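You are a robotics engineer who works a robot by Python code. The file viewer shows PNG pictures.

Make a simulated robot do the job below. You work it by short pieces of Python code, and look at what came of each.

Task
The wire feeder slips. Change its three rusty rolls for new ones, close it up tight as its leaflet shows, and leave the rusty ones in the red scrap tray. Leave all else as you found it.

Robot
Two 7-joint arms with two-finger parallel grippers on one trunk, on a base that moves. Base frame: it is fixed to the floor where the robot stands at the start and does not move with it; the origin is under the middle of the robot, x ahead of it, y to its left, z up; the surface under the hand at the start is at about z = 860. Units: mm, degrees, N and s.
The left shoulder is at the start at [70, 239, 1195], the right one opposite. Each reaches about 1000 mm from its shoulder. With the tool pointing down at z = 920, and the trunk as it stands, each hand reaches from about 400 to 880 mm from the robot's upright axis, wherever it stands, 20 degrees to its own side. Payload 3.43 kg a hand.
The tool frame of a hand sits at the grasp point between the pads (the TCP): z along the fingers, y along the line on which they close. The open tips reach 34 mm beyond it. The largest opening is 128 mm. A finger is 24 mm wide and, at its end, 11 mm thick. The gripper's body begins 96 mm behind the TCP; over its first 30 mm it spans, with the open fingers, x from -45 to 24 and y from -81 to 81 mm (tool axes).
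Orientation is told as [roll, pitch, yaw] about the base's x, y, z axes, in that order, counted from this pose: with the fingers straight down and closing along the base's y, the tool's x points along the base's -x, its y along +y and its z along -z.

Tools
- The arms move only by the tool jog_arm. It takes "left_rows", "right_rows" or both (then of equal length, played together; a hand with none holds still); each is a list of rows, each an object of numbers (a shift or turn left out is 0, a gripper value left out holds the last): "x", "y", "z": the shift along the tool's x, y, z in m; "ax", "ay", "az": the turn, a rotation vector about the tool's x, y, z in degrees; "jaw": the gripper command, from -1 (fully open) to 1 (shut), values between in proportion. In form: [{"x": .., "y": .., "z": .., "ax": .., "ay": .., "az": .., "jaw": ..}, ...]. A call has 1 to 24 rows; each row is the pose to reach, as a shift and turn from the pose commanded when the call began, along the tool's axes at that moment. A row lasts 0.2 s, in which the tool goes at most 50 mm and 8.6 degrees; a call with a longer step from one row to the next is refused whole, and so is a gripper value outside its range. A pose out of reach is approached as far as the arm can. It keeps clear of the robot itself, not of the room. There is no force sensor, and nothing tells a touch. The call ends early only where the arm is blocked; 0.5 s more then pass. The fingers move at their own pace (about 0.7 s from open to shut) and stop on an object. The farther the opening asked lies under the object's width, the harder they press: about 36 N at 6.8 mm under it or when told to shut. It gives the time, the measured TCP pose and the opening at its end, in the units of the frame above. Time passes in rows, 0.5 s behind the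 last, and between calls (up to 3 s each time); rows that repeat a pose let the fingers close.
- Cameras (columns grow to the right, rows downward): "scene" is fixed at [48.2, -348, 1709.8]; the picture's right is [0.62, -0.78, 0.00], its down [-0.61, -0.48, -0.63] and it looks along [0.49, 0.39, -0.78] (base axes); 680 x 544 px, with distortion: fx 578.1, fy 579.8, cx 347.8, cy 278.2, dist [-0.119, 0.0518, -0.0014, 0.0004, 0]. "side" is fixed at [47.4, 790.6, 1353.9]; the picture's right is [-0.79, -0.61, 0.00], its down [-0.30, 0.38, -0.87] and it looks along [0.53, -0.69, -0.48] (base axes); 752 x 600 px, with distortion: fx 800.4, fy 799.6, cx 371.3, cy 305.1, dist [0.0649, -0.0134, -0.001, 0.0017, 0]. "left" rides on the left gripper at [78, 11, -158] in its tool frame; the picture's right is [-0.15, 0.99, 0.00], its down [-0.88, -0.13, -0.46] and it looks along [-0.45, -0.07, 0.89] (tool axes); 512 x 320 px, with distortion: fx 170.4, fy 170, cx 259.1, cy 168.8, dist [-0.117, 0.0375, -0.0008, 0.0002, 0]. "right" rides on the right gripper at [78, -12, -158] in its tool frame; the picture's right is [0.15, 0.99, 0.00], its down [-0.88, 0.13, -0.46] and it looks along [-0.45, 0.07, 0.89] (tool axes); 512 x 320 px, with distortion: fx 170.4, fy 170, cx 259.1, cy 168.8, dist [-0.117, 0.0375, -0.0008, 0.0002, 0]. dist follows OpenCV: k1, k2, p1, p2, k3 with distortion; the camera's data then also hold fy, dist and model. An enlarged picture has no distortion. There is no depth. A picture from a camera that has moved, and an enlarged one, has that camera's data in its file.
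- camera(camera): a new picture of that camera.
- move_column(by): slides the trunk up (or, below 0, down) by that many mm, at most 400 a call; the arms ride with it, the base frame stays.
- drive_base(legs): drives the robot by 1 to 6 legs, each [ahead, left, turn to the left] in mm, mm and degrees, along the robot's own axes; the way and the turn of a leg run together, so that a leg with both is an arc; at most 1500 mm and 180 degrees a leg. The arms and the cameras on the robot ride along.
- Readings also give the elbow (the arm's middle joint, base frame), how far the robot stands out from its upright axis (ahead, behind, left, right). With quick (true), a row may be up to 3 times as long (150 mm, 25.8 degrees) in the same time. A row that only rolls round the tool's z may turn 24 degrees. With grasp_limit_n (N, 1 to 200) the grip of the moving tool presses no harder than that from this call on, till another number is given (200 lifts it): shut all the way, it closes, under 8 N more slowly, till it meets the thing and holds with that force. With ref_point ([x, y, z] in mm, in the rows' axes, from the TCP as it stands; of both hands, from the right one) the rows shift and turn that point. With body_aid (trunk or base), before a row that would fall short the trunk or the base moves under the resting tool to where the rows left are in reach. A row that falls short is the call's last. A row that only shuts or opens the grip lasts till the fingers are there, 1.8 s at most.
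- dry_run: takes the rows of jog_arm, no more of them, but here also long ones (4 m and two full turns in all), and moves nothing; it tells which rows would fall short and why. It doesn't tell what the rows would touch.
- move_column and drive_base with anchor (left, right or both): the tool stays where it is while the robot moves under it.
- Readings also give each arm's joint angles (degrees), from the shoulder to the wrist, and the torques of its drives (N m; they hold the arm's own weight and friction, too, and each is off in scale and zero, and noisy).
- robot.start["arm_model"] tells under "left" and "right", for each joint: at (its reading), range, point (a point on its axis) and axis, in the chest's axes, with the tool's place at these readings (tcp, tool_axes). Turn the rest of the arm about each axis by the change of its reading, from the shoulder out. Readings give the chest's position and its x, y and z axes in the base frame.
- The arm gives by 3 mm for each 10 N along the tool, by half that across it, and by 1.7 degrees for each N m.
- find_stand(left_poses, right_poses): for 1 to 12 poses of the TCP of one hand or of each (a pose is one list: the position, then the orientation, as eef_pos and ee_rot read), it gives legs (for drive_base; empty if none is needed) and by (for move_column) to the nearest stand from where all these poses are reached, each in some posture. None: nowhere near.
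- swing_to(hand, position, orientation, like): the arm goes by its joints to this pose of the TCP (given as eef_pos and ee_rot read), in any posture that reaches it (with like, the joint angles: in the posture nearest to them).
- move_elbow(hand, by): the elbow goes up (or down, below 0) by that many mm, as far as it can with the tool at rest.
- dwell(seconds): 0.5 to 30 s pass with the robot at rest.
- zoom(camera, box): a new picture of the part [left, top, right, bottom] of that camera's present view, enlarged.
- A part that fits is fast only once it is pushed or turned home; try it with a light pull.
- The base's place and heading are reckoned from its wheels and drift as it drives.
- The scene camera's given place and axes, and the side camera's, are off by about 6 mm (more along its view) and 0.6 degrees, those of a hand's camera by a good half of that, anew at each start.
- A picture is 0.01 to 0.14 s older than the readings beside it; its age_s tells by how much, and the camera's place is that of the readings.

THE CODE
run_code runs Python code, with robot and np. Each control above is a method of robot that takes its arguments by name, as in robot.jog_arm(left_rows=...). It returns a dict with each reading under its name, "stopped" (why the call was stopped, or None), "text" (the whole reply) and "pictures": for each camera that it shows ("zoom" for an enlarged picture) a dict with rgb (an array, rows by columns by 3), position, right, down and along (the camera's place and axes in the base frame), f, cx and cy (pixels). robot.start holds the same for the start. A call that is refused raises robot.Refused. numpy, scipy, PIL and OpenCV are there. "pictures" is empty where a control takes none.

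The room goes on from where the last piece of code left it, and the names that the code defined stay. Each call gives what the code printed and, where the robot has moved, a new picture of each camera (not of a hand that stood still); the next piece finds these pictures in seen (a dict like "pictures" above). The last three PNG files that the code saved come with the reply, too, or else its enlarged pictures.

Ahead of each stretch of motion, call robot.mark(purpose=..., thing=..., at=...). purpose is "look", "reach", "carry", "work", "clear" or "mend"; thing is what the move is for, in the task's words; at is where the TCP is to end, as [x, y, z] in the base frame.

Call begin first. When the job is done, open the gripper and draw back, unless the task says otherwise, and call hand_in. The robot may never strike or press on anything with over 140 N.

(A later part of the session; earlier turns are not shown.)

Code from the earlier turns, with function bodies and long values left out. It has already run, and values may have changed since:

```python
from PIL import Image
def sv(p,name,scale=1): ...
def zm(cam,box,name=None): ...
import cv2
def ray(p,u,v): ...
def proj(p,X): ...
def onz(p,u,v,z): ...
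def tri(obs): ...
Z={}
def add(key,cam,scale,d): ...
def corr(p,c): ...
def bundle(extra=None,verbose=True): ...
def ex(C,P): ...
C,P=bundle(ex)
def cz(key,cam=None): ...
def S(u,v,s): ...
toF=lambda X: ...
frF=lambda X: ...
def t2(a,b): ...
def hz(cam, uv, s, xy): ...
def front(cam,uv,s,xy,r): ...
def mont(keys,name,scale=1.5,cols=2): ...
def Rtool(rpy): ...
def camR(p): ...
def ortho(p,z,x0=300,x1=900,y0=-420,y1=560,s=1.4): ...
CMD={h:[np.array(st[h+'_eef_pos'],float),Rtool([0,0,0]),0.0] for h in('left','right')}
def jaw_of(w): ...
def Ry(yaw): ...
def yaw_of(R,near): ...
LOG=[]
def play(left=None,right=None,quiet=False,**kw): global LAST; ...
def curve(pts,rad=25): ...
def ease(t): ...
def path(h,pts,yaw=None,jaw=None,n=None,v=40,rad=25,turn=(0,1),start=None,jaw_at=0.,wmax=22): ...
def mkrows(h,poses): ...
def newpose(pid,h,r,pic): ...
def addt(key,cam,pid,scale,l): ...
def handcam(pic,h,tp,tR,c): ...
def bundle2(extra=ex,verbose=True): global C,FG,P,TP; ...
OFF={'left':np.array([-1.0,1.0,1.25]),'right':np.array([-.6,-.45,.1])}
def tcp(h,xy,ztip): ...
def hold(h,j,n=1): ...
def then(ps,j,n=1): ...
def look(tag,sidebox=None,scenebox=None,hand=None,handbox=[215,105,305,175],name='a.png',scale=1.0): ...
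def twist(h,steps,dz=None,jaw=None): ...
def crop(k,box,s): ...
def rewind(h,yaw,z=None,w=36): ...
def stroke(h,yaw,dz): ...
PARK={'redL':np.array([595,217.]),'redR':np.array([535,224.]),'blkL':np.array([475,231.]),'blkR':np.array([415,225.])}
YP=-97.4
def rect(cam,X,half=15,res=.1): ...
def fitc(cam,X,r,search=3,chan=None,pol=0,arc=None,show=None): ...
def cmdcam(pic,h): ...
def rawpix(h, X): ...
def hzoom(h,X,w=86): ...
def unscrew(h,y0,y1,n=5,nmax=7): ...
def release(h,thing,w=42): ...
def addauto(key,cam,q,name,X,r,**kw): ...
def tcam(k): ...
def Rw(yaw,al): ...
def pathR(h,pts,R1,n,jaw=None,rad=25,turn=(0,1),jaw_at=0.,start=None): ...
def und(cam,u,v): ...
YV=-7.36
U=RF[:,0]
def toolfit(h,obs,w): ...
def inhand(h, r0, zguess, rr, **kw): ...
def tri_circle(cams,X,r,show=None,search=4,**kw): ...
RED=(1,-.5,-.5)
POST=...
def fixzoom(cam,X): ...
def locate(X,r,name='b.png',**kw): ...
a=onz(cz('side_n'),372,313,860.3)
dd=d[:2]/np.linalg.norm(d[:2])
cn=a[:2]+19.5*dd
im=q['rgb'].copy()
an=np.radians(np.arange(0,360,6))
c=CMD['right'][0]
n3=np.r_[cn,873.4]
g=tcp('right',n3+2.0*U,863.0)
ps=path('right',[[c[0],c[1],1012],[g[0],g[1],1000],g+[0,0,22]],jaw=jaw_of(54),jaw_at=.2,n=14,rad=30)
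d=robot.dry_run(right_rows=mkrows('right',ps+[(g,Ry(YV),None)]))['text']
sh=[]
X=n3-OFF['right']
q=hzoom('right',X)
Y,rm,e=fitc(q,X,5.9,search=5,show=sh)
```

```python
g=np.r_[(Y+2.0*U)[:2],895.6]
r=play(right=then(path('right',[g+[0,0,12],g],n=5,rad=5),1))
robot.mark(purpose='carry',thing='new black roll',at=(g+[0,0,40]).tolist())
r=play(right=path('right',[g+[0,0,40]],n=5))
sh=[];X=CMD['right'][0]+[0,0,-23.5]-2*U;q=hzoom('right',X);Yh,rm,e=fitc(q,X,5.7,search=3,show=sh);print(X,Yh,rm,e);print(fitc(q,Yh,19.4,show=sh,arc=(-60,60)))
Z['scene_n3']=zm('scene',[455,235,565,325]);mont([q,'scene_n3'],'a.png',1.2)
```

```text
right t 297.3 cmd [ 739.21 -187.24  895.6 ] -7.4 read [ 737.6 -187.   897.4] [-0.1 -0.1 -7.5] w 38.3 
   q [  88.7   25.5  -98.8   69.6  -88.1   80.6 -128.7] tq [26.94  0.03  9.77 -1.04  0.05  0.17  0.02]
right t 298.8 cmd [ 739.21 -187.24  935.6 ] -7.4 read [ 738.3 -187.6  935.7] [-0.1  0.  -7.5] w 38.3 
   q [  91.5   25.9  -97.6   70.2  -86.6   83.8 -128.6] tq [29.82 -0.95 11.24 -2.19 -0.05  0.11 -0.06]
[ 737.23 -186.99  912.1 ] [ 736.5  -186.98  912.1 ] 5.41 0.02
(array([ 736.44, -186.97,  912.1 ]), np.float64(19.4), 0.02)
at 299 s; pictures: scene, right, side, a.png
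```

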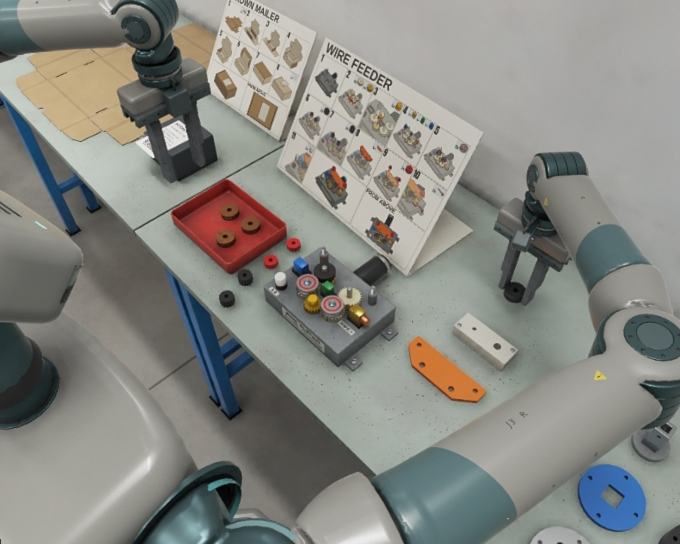

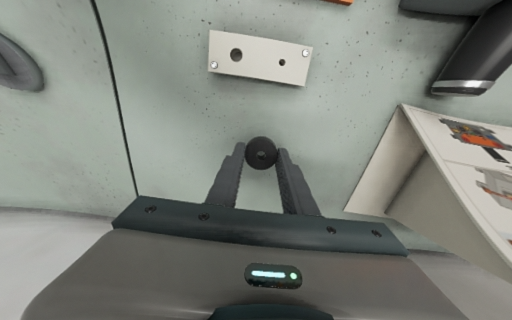

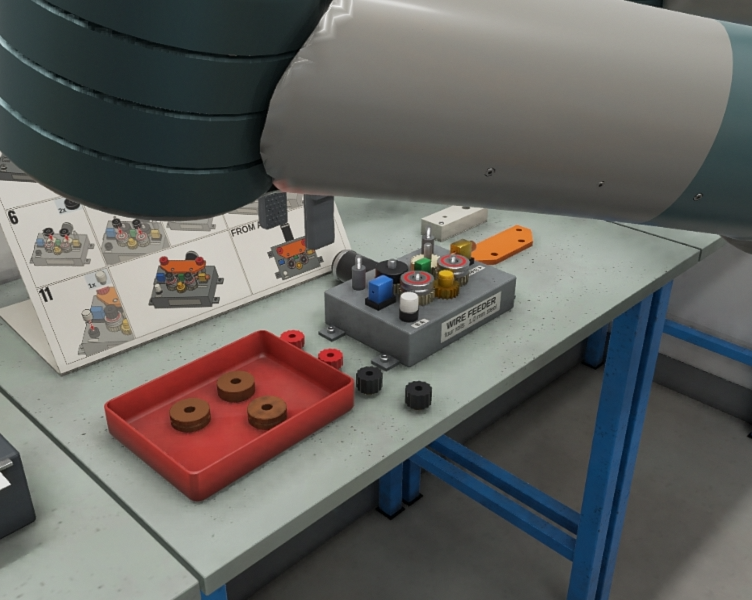

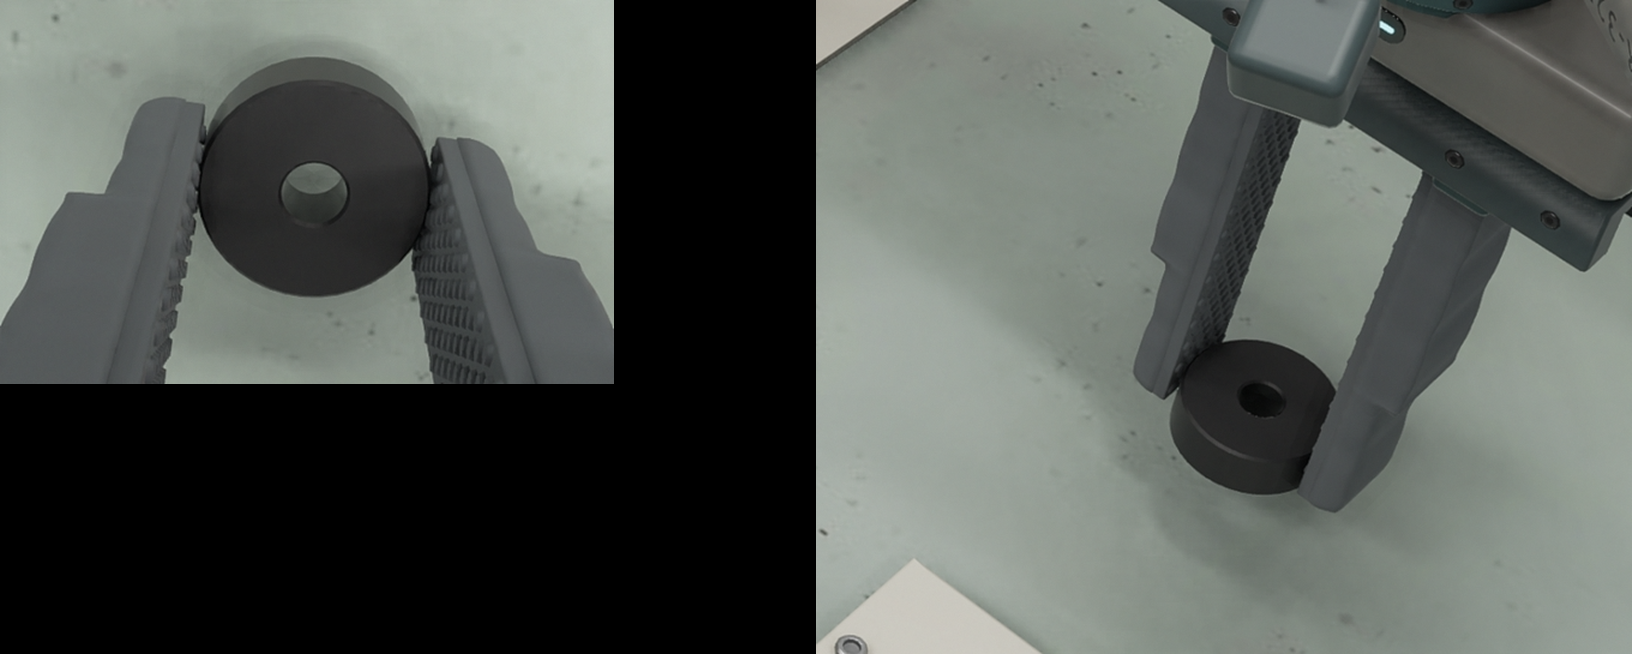

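```python
c=CMD['right'][0];t=np.r_[POST['RR']+2.7*U[:2]-OFF['right'][:2],978.6]
robot.mark(purpose='carry',thing='new black roll, to the rear right pin',at=(t-[0,0,25]).tolist())
r=play(right=path('right',[[c[0]-25,c[1]+25,1005],[t[0],t[1],1012],t+[0,0,4]],n=20,rad=28)+[(t+[0,0,1.5],Ry(YV),None),(t,Ry(YV),None)])
Xr,e=locate(np.r_[POST['RR'],955.8],5.6,search=3);print(Xr,e,POST['RR']-Xr[:2])
```

```text
right t 303.6 cmd [539.53  32.26 978.6 ] -7.4 read [537.7  31.8 980. ] [ 0.   0.3 -7.3] w 38.3 
   q [ 96.6  13.1 -96.2 102.2 -84.7  84.  -84.2] tq [25.27  0.62 11.74 -2.05 -0.19 -0.08  0.01]
   [535.19  32.56 955.8 ] 5.3 0.07
   [536.45  29.79 955.8 ] 5.94 0.04
[534.74  32.12 956.9 ] [0.2 0.2] [ 0.61 -0.71]
at 304 s; pictures: scene, right, side, b.png
```

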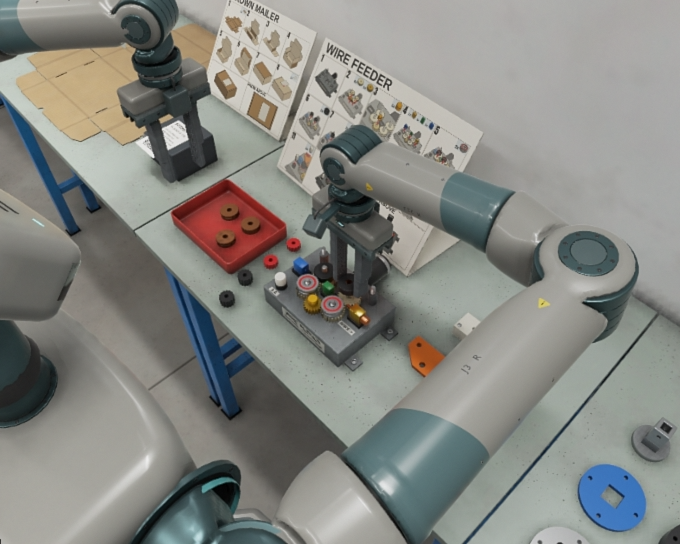

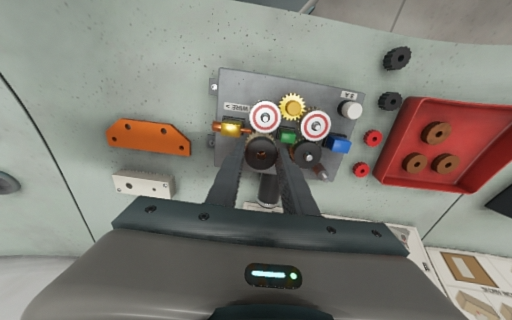

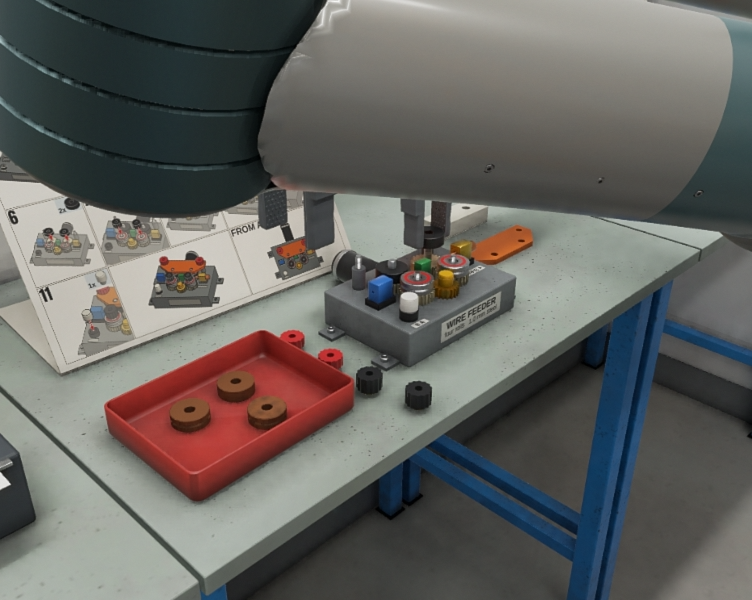

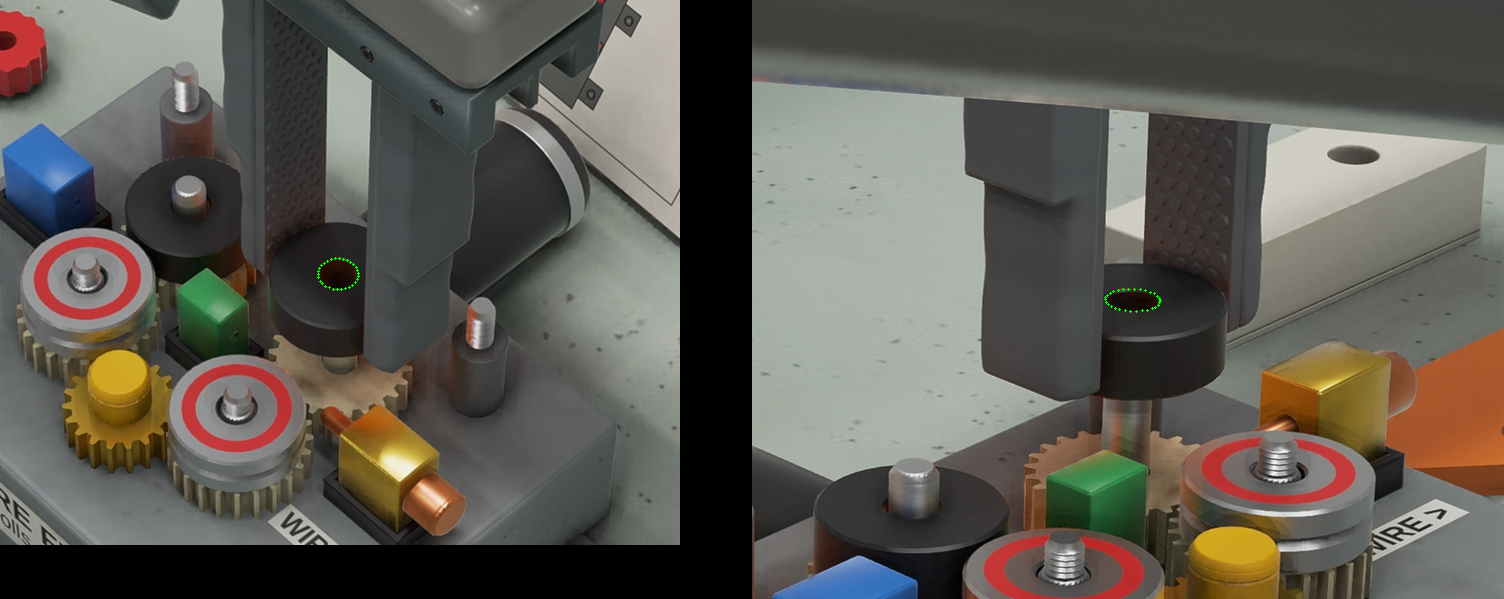

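```python
def handoff(h,items):
    ds=[]
    for X,r,kw in items:
        X=np.array(X,float);Xc=X-OFF[h];q=hzoom(h,Xc);Y,rm,e=fitc(q,Xc,r,**kw);ds.append(X-Y);print('  hand',X-Y,rm,e)
    return np.mean(ds,0)
RK=dict(chan=RED,pol=1)
o=handoff('right',[(np.r_[POST['FR'],931.8],11.5,RK),(np.r_[POST['FL'],931.8],11.5,RK)])
X=CMD['right'][0]+[0,0,-23.3]-2.7*U;Yh,rm,e=fitc(hzoom('right',X),X,5.5,search=2);print(Yh+o,rm,e,POST['RR']-(Yh+o)[:2])
d=((POST['RR']-(Yh+o)[:2])+(POST['RR']-Xr[:2]))/2;print(d)
a=CMD['right'][0]+np.r_[d,-2.0];b=a+[0,0,-6.5]
r=play(right=[(a,Ry(YV),None)]+path('right',[b],n=4,start=(a,YV)))
Xr,e=locate(np.r_[POST['RR'],r['right_eef_pos'][2]-23.3],5.6,search=3);print(Xr,e,POST['RR']-Xr[:2])
```

```text
hand [-1.85 -0.35  0.9 ] 11.49 0.02
  hand [-2.02 -0.22  0.9 ] 11.49 0.02
[534.73  32.25 956.2 ] 5.41 0.03 [ 0.61 -0.84]
[ 0.61 -0.78]
right t 304.8 cmd [540.14  31.48 970.1 ] -7.4 read [538.7  30.8 971.5] [ 0.   0.3 -7.3] w 38.3 
   q [ 95.9  13.1 -96.6 102.2 -85.5  83.5 -84.1] tq [25.22  0.58 11.8  -1.72 -0.21 -0.11  0.  ]
   [534.64  31.23 948.2 ] 5.29 0.11
   [535.26  31.2  948.2 ] 5.91 0.04
[534.94  31.36 948.17] [0.2 0.2] [0.41 0.04]
at 305 s; pictures: scene, right, side, b.png
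```

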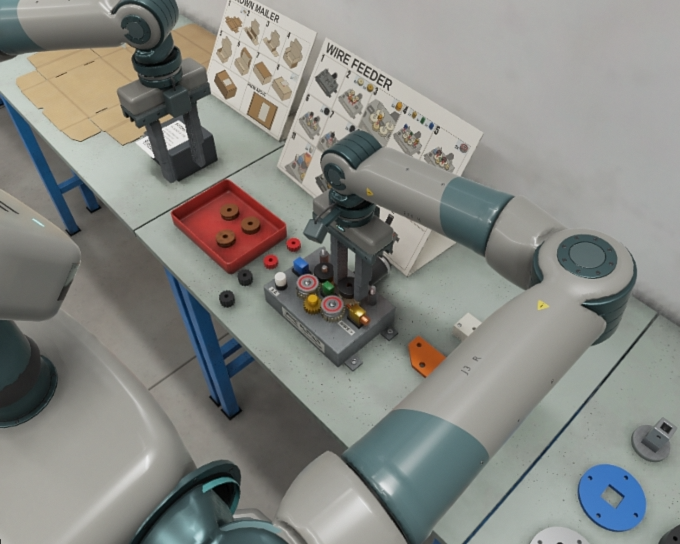

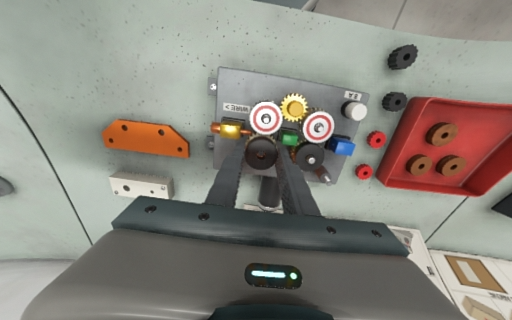

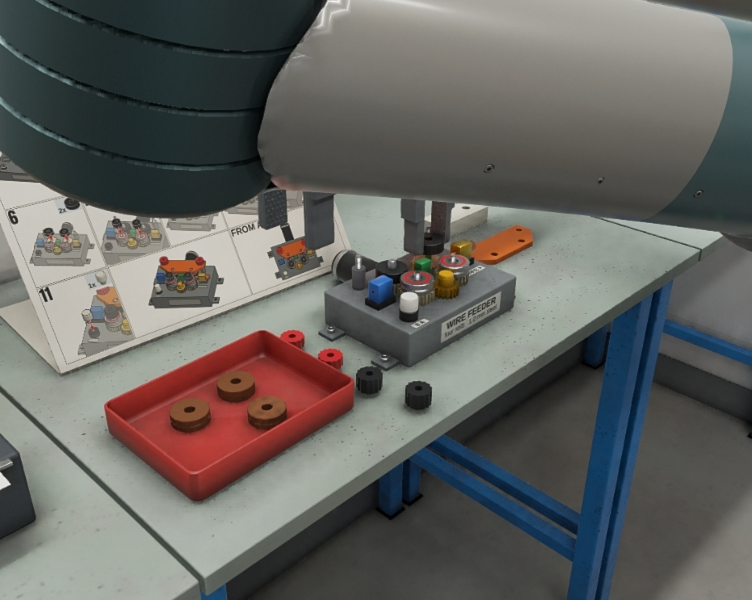

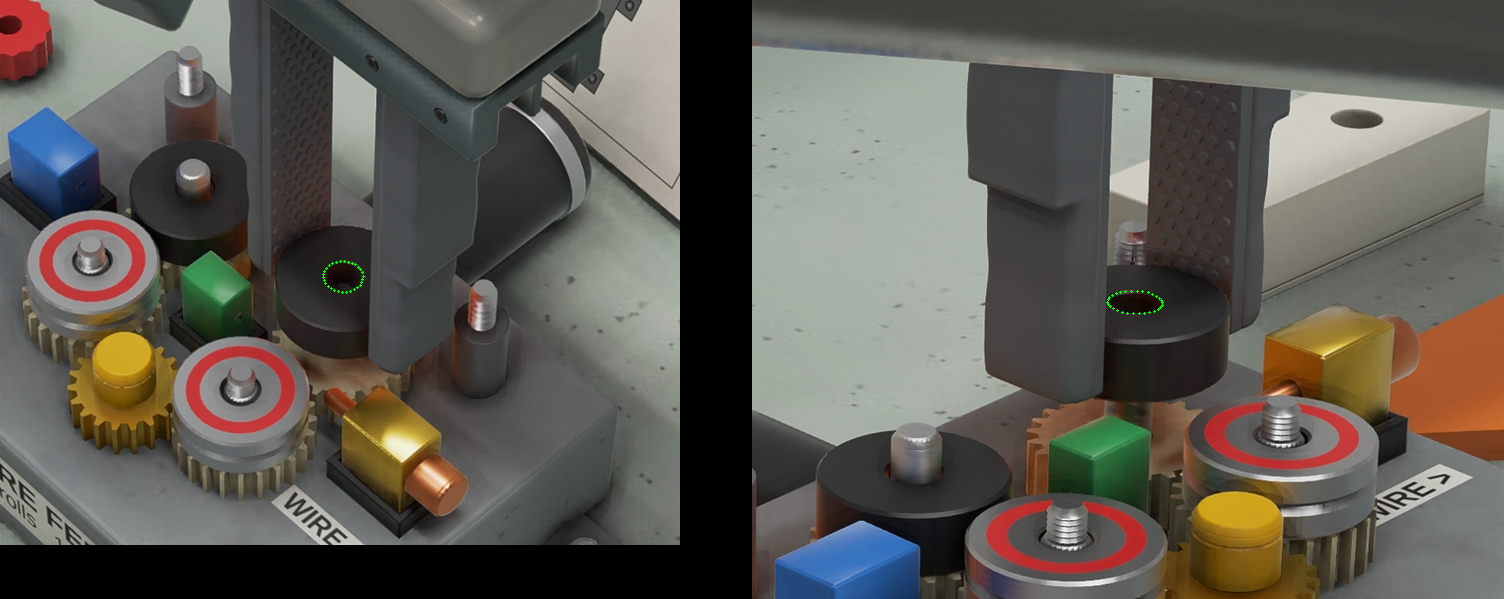

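```python
t=CMD['right'][0]+[.3,0,930.8-Xr[2]-.8]
r=play(right=path('right',[t],n=6))
assert r['right_eef_pos'][2]-t[2]<4.5
release('right','new black roll',w=44);c=CMD['right'][0]
wr=np.array([535,-240,1010.])
robot.mark(purpose='clear',thing='new black roll',at=wr.tolist())
r=play(right=path('right',[[c[0],c[1],1018],wr],yaw=YP,jaw=jaw_of(66),jaw_at=.4,n=16,rad=25,turn=(.3,1)))
Z['scene_c']=zm('scene',[275,240,385,330]);Z['side_c']=zm('side',[355,215,480,315]);mont(['scene_c','side_c'],'a.png',1.2)
for k in('RL','RR'): print(k,tri_circle([cz('scene_c'),cz('side_c')],np.r_[POST[k],930.8],18.9,search=1.5)[0])
for k in('FL','FR'): print(k,tri_circle([cz('scene_c'),cz('side_c')],np.r_[POST[k],931.8],15.4,search=1.5,chan=RED,pol=-1)[0])
```

```text
right t 306.3 cmd [540.44  31.48 951.93] -7.4 read [536.9  30.3 954.5] [ 0.1  0.2 -7.3] w 38.3 
   q [ 94.5  13.  -97.5 102.2 -87.2  82.6 -83.9] tq [23.9  -0.66 10.1  -1.23  0.15 -0.12  0.01]
right t 310.8 cmd [ 535. -240. 1010.] -97.4 read [ 533.6 -241.1 1009.9] [  0.1  -0.2 -97.4] w 66.2 
   q [ 103.2   48.6 -100.4  117.3  -82.7   85.7  -15. ] tq [21.3  -3.09 10.9  -2.44 -0.22  0.04  0.02]
   [544.98  95.37 930.8 ] 18.95 0.11
   [545.37  93.28 930.8 ] 18.81 0.03
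RL [544.32  94.8  931.75]
   [535.97  32.24 930.8 ] 18.9 0.09
   [536.44  30.17 930.8 ] 18.81 0.04
RR [535.39  31.79 931.71]
   [504.21  99.88 931.8 ] 15.44 0.02
   [504.21  99.93 931.8 ] 15.46 0.02
FL [504.23  99.89 931.78]
   [495.3   36.54 931.8 ] 15.43 0.02
   [495.34  36.6  931.8 ] 15.46 0.03
FR [495.34  36.56 931.77]
at 311 s; pictures: scene, right, side, a.png
```

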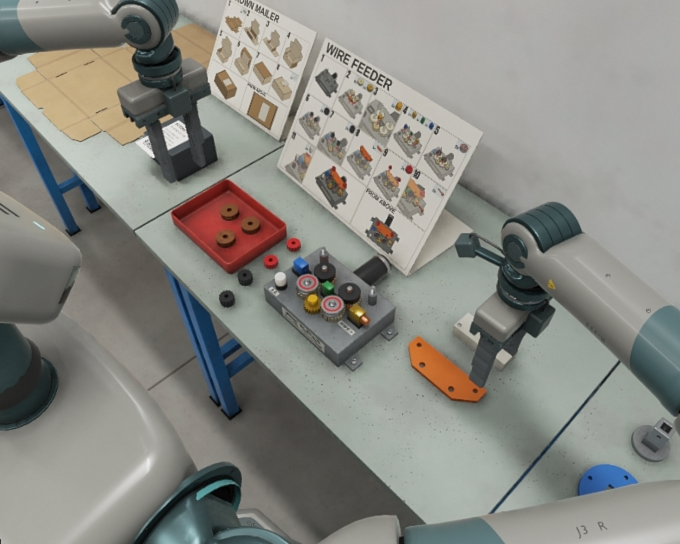

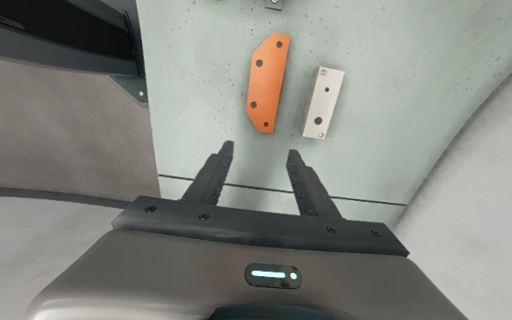

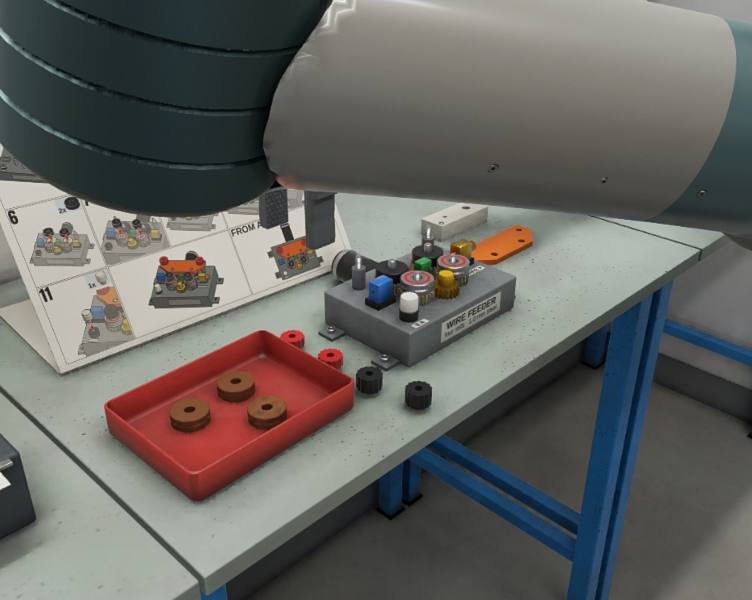

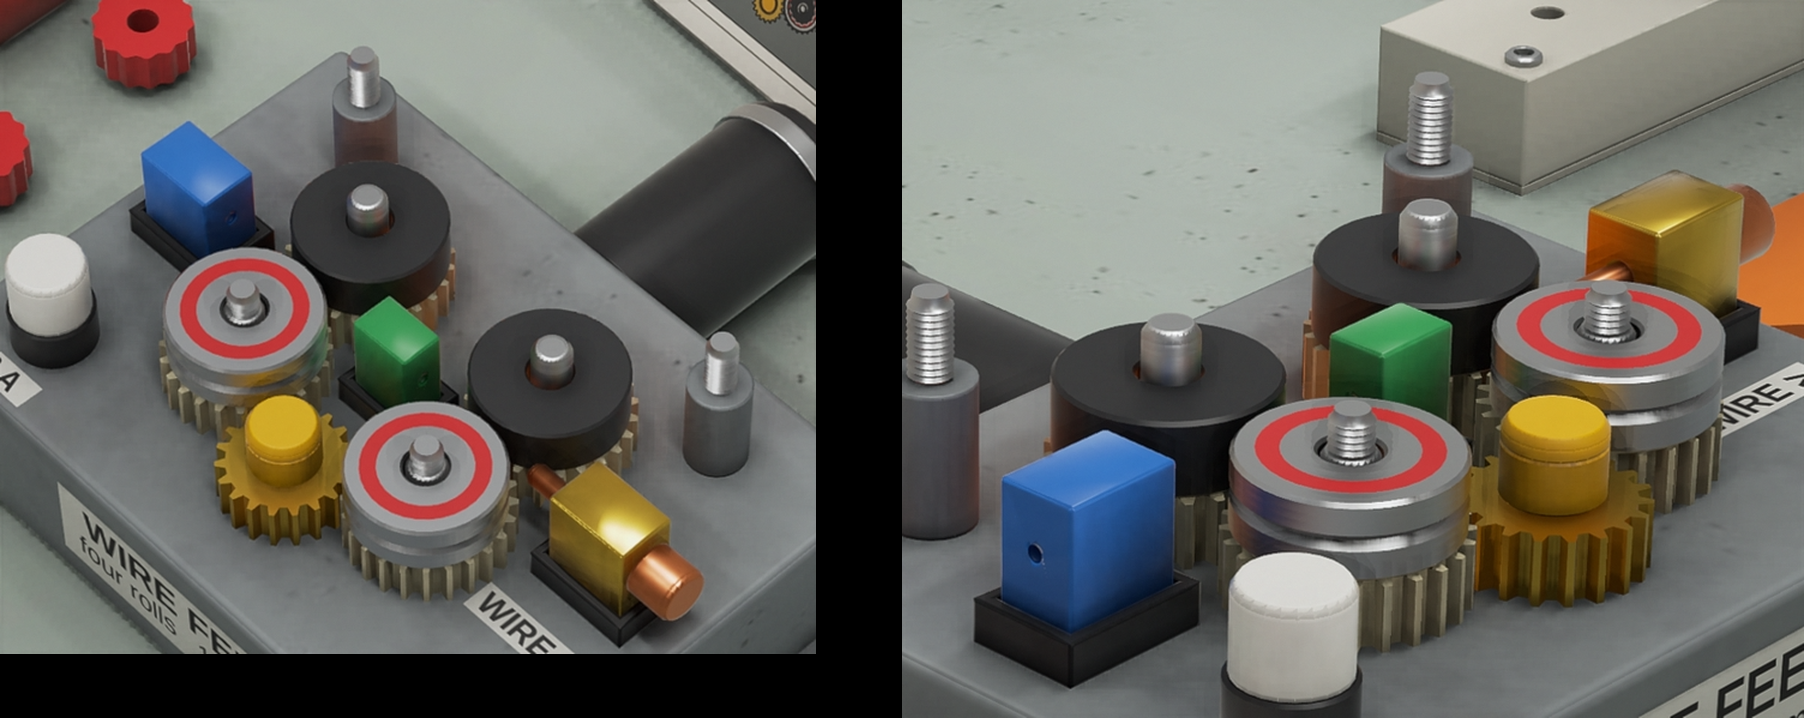

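```python
KN={}
for n,hgt in(('blkR',22),('blkL',22),('redR',17),('redL',17)):
    KN[n],e=locate(np.r_[PARK[n],860.3+hgt],4.3,name=None,search=3.5,pol=1);print(n,KN[n],e)
def pickknob(n,pts,jaw_at=0.,N=None,turn=(0,1)):
    g=tcp('left',KN[n],KN[n][2]-10.7)
    robot.mark(purpose='reach',thing={'b':'black','r':'red'}[n[0]]+' knob on the table',at=g.tolist())
    r=play(left=path('left',[[p[0] if p[0] is not None else g[0],p[1] if p[1] is not None else g[1],p[2]] for p in pts]+[g+[0,0,18]],yaw=YP,jaw=jaw_of(42),jaw_at=jaw_at,n=N,rad=35,turn=turn))
    X=KN[n]-OFF['left'];Y,rm,e=fitc(hzoom('left',X),X,4.3,search=3.5,pol=1);print(X,Y,rm,e)
    assert e<.1 and abs(rm-4.3)<.25
    g=np.r_[Y[:2],g[2]]
    r=play(left=then(path('left',[g+[0,0,12],g],n=4,rad=5),1))
    assert 23<r['left_grip_width']<29
    X=g+[0,0,-23.3];Y,rm,e=fitc(hzoom('left',X),X,4.3,search=3,pol=1);inh=CMD['left'][1].T@(Y-g);print('in hand',inh,rm,e)
    return inh
inh=pickknob('blkR',[(None,None,1000)],N=12)
```

```text
[416.3  221.53 882.3 ] 4.29 0.03
   [415.75 222.95 882.3 ] 4.33 0.03
blkR [416.5  221.98 881.55] [0.1 0.1]
   [472.67 231.02 882.3 ] 4.28 0.03
   [472.12 232.32 882.3 ] 4.32 0.03
blkL [472.9  231.44 881.6 ] [0.1 0.1]
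   [533.21 222.81 877.3 ] 4.3 0.02
   [532.6  223.83 877.3 ] 4.33 0.02
redR [533.37 223.1  876.75] [0.1 0.1]
   [593.98 218.65 877.3 ] 4.27 0.02
   [593.32 219.58 877.3 ] 4.32 0.02
redL [594.13 218.89 876.79] [0.2 0.2]
left t 313.9 cmd [418.   221.38 920.85] -97.4 read [417.1 221.8 923.6] [ -0.2   0.1 -97.4] w 42.2 
   q [  97.6   50.1 -107.9  138.    84.3  -78.5   -9.7] tq [15.37 -1.02  6.08 -0.74  0.01  0.08  0.2 ]
[418.   221.38 879.55] [418.44 222.06 879.55] 4.26 0.07
left t 315.6 cmd [418.44 222.06 902.85] -97.4 read [417.9 222.5 904.6] [ -0.4   0.1 -97.4] w 26.3 
   q [  95.4   50.  -108.8  137.3   81.6  -77.7   -9.7] tq [15.38 -1.73  6.49 -1.1   0.19  0.01  0.19]
in hand [-1.3  -0.22 23.3 ] 4.01 0.09
at 316 s; pictures: scene, left, side, 331_zoom.png, 333_zoom.png, 335_zoom.png
```

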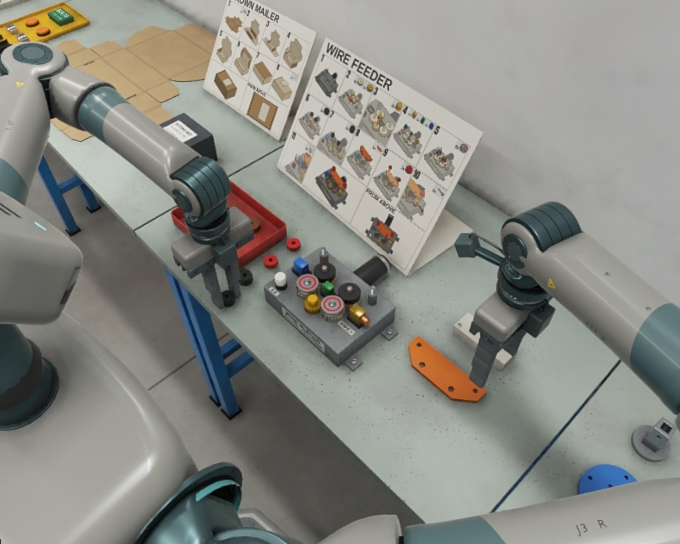

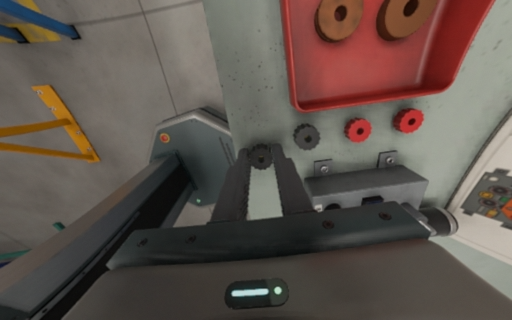

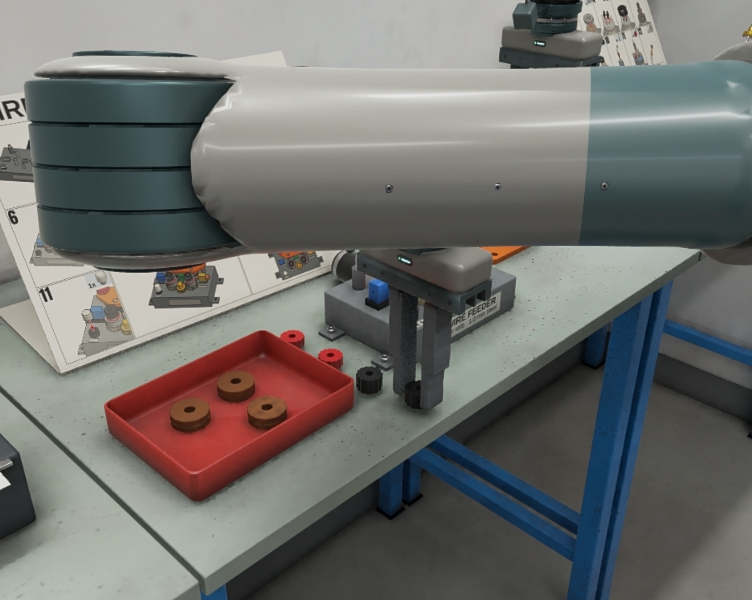

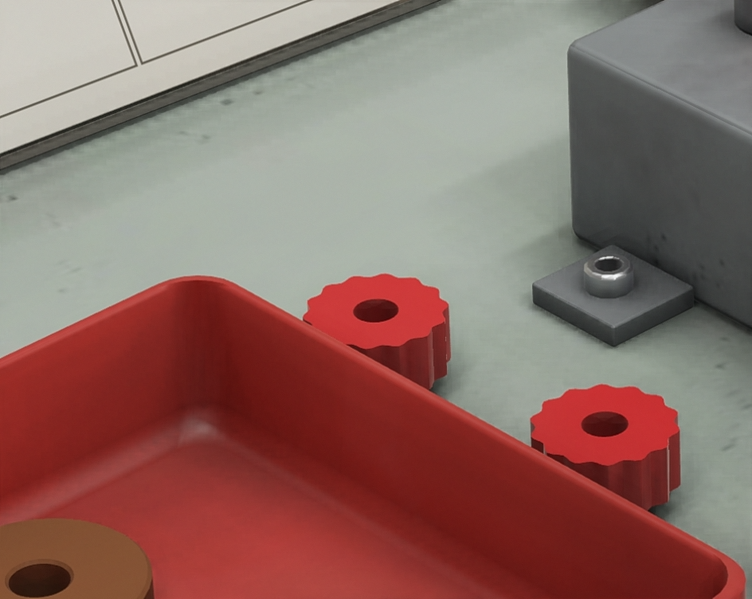

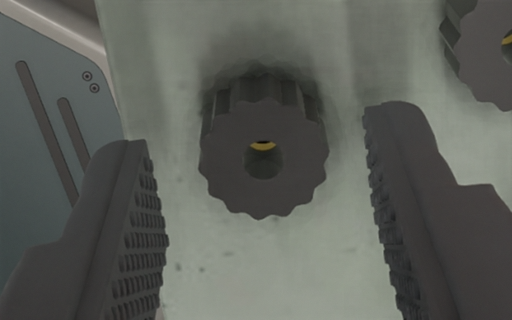

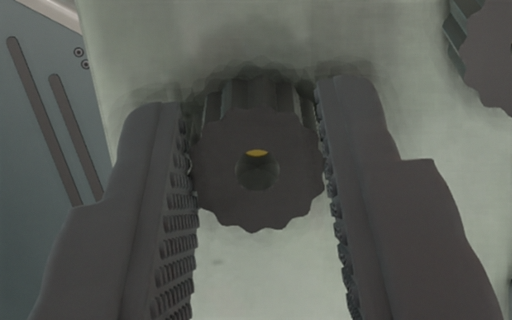

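```python
def carryknob(post,ztop,yaw,thing):
    c=CMD['left'][0];t=tcp('left',POST[post],ztop-10.7)
    robot.mark(purpose='carry',thing=thing,at=t.tolist())
    zc=max(t[2]+28,1012)
    r=play(left=path('left',[[c[0],c[1],zc],[t[0],t[1],zc],t+[0,0,4]],yaw=yaw,n=22,rad=30,turn=(.03,1))+[(t+[0,0,1.5],Ry(yaw),None),(t,Ry(yaw),None)]) if abs(yaw-CMD['left'][2])<180 else None
    assert r['left_grip_width']>22
    Xr,e=locate(np.r_[POST[post],ztop],4.3,search=3,pol=1);print(Xr,e,'to go',POST[post]-Xr[:2])
    return Xr
Xr=carryknob('FR',963.3,72,'black knob, to the front right stud')
```

```text
left t 320.7 cmd [497.07  36.   984.6 ] 72.0 read [497.4  35.3 987.4] [-0.1  0.1 71.8] w 24.7 
   q [ 107.4   20.8 -107.5  116.    99.9  -73.   163.3] tq [20.73 -0.86  7.37 -3.52  0.2  -0.04  0.11]
   [496.55  38.04 963.3 ] 4.33 0.02
   [497.26  35.94 963.3 ] 4.3 0.05
[496.15  37.65 964.14] [0.1 0.1] to go [-0.58 -1.04]
at 321 s; pictures: scene, left, side, b.png
```

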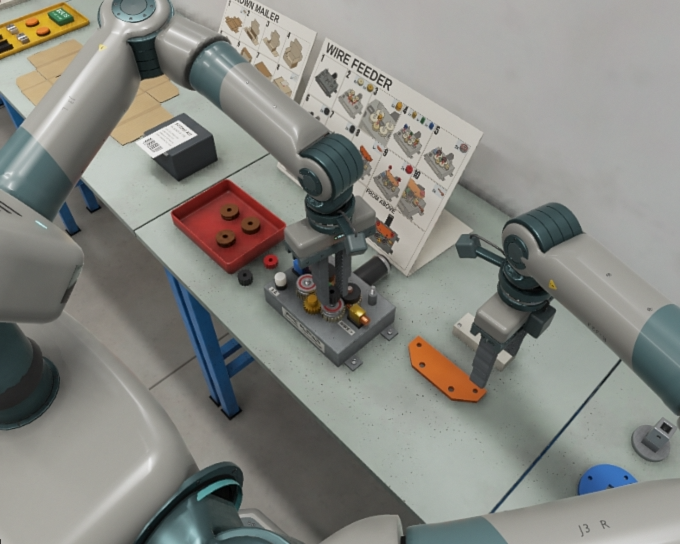

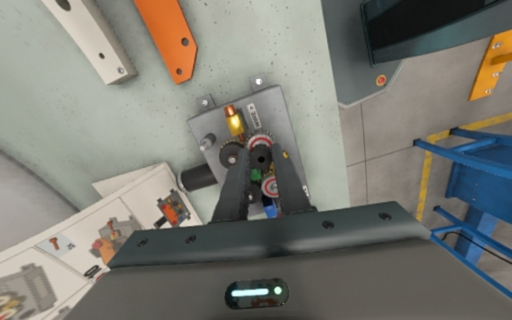

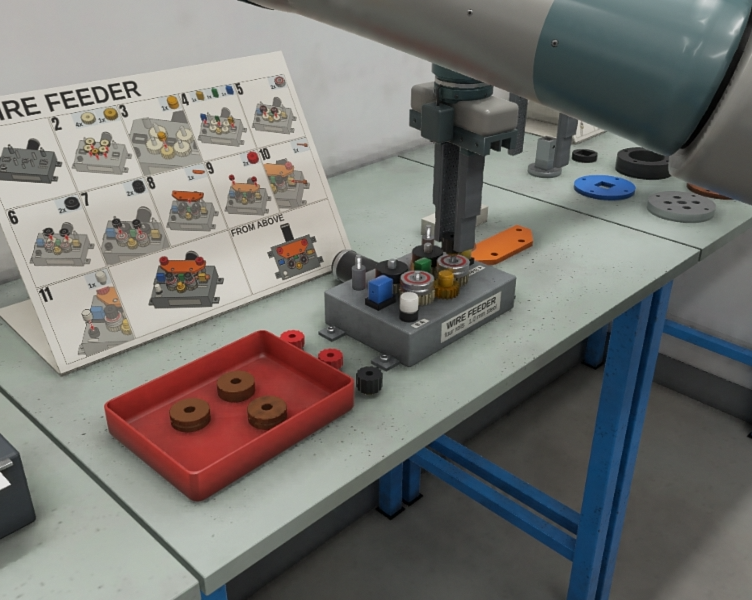

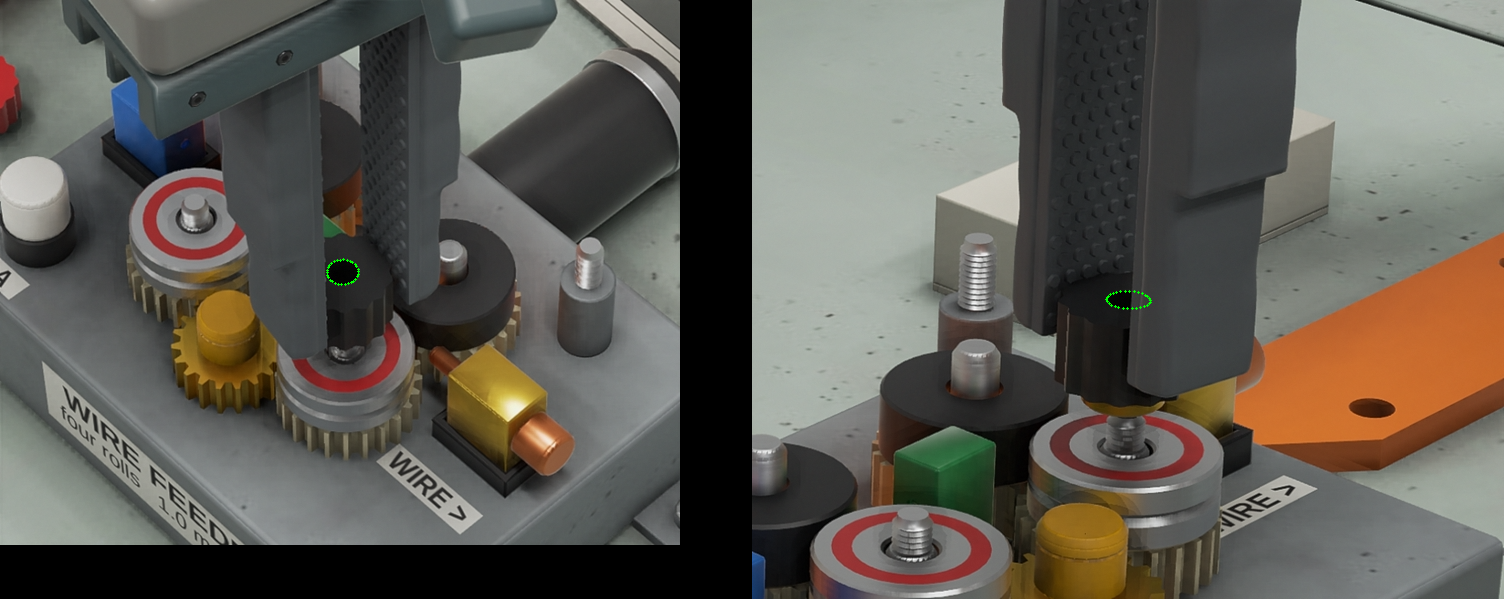

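```python
def setknob(post,Xr,zseat,press=1.7):
    yaw=CMD['left'][2];a=CMD['left'][0]+np.r_[POST[post]-Xr[:2],-1.2];b=np.r_[a[:2],CMD['left'][0][2]+(zseat+5.1-Xr[2])-press]
    r=play(left=[(a,Ry(yaw),None)]+path('left',[b],n=4,start=(a,yaw)))
    Y,e=locate(np.r_[POST[post],zseat+5.3],4.3,search=2.5,pol=1);print(Y,e,'off',POST[post]-Y[:2],'above seat',Y[2]-zseat)
    return Y
Xr=setknob('FR',Xr,953.8)
```

```text
left t 322.0 cmd [496.48  34.96 977.66] 72.0 read [495.   35.2 982.5] [-0.1  0.  71.8] w 24.5 
   q [ 106.8   20.5 -107.8  116.    99.2  -72.8  163.5] tq [18.54 -1.44  6.36 -3.04 -0.03  0.45  0.2 ]
   [495.31  36.15 959.1 ] 4.32 0.02
   [495.03  37.39 959.1 ] 4.44 0.05
[495.62  36.42 958.59] [0. 0.] off [-0.05  0.19] above seat 4.786811248862932
at 322 s; pictures: scene, left, side, b.png
```

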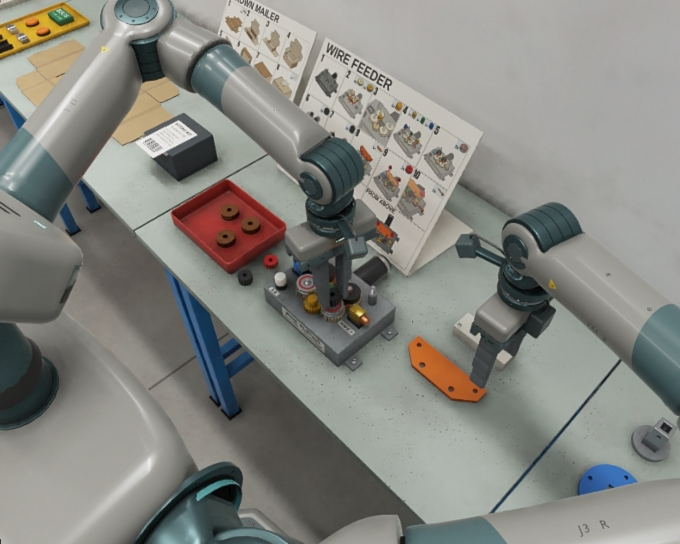

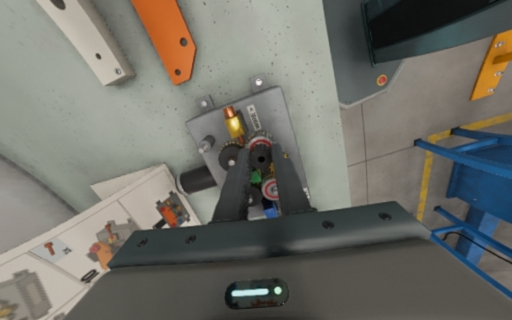

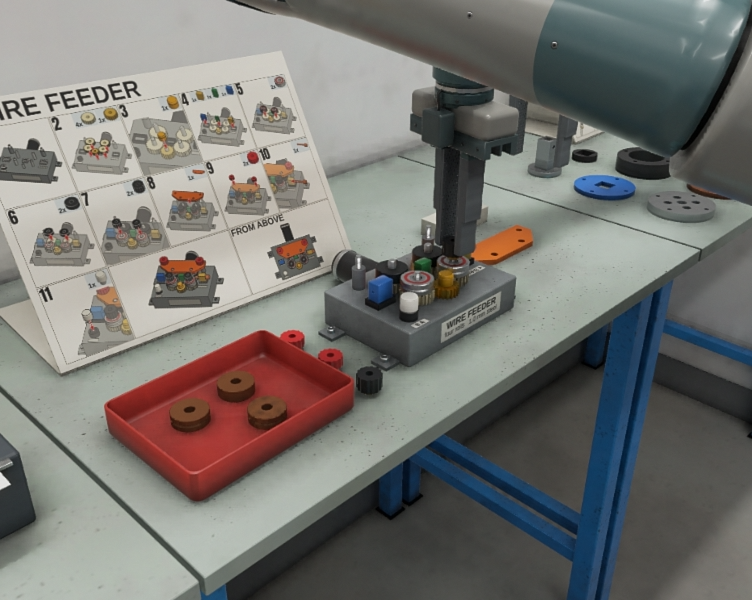

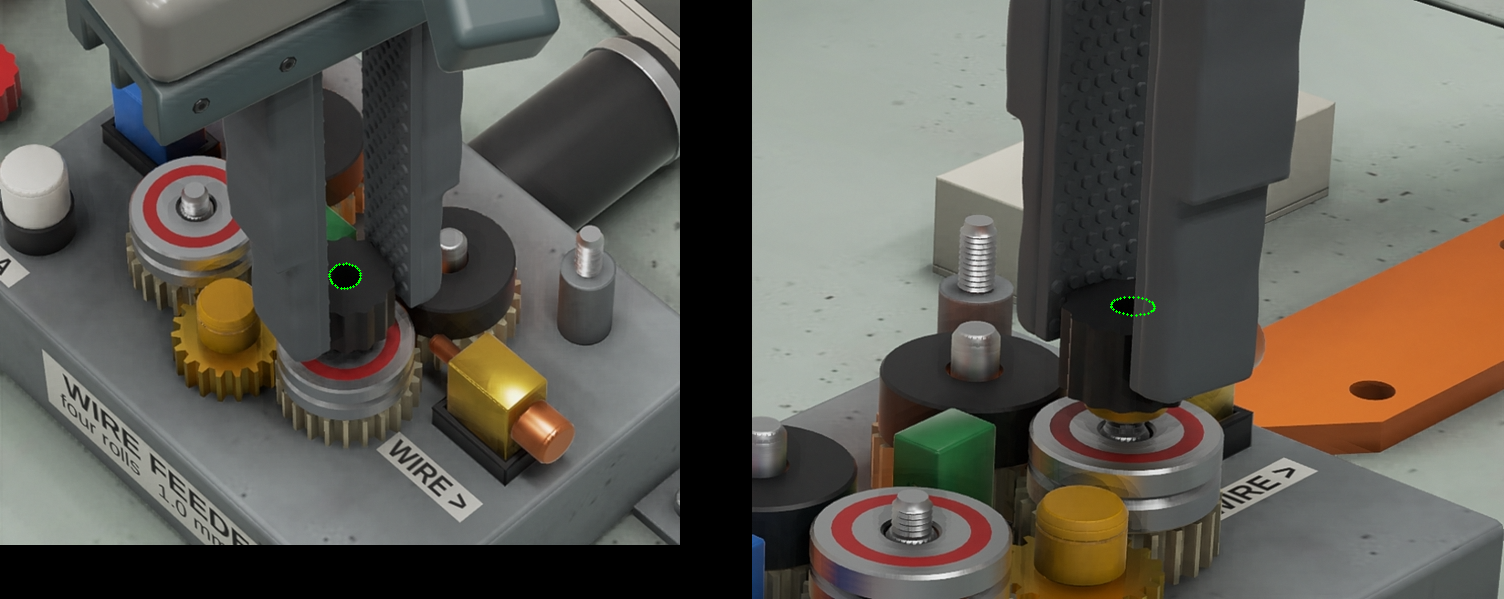

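```python
def knobz(post,zg,name=None):
    # height of the knob's top from the scene and side views, with its axis known
    X=np.r_[POST[post],zg];out=[]
    qs=[fixzoom('scene',X),fixzoom('side',X)]
    for q in qs:
        Y,rm,e=fitc(q,X,4.3,search=2,pol=1);z,dd=hz(q,proj(q,Y),1,POST[post]);out.append((round(float(z),2),round(float(dd),2),float(rm),e))
    if name: mont(qs,name,1.)
    return out
robot.mark(purpose='work',thing='screw on the right black knob',at=(CMD['left'][0]-[0,0,3]).tolist())
r=play(left=stroke('left',-250,-.6))
print(knobz('FR',957.6,'b.png'))
```

```text
left t 325.7 cmd [496.48  34.96 977.06] -250.0 read [496.2  34.  981.8] [ -0.3   0.1 110.7] w 24.3 
   q [  96.6   22.4  -95.   116.    93.9  -85.2 -156.1] tq [19.09 -2.25  6.96 -1.94  0.44  0.47  0.11]
[(958.04, 3.1, 4.06, 0.16), (957.55, 0.09, 4.32, 0.02)]
at 326 s; pictures: scene, left, side, b.png
```

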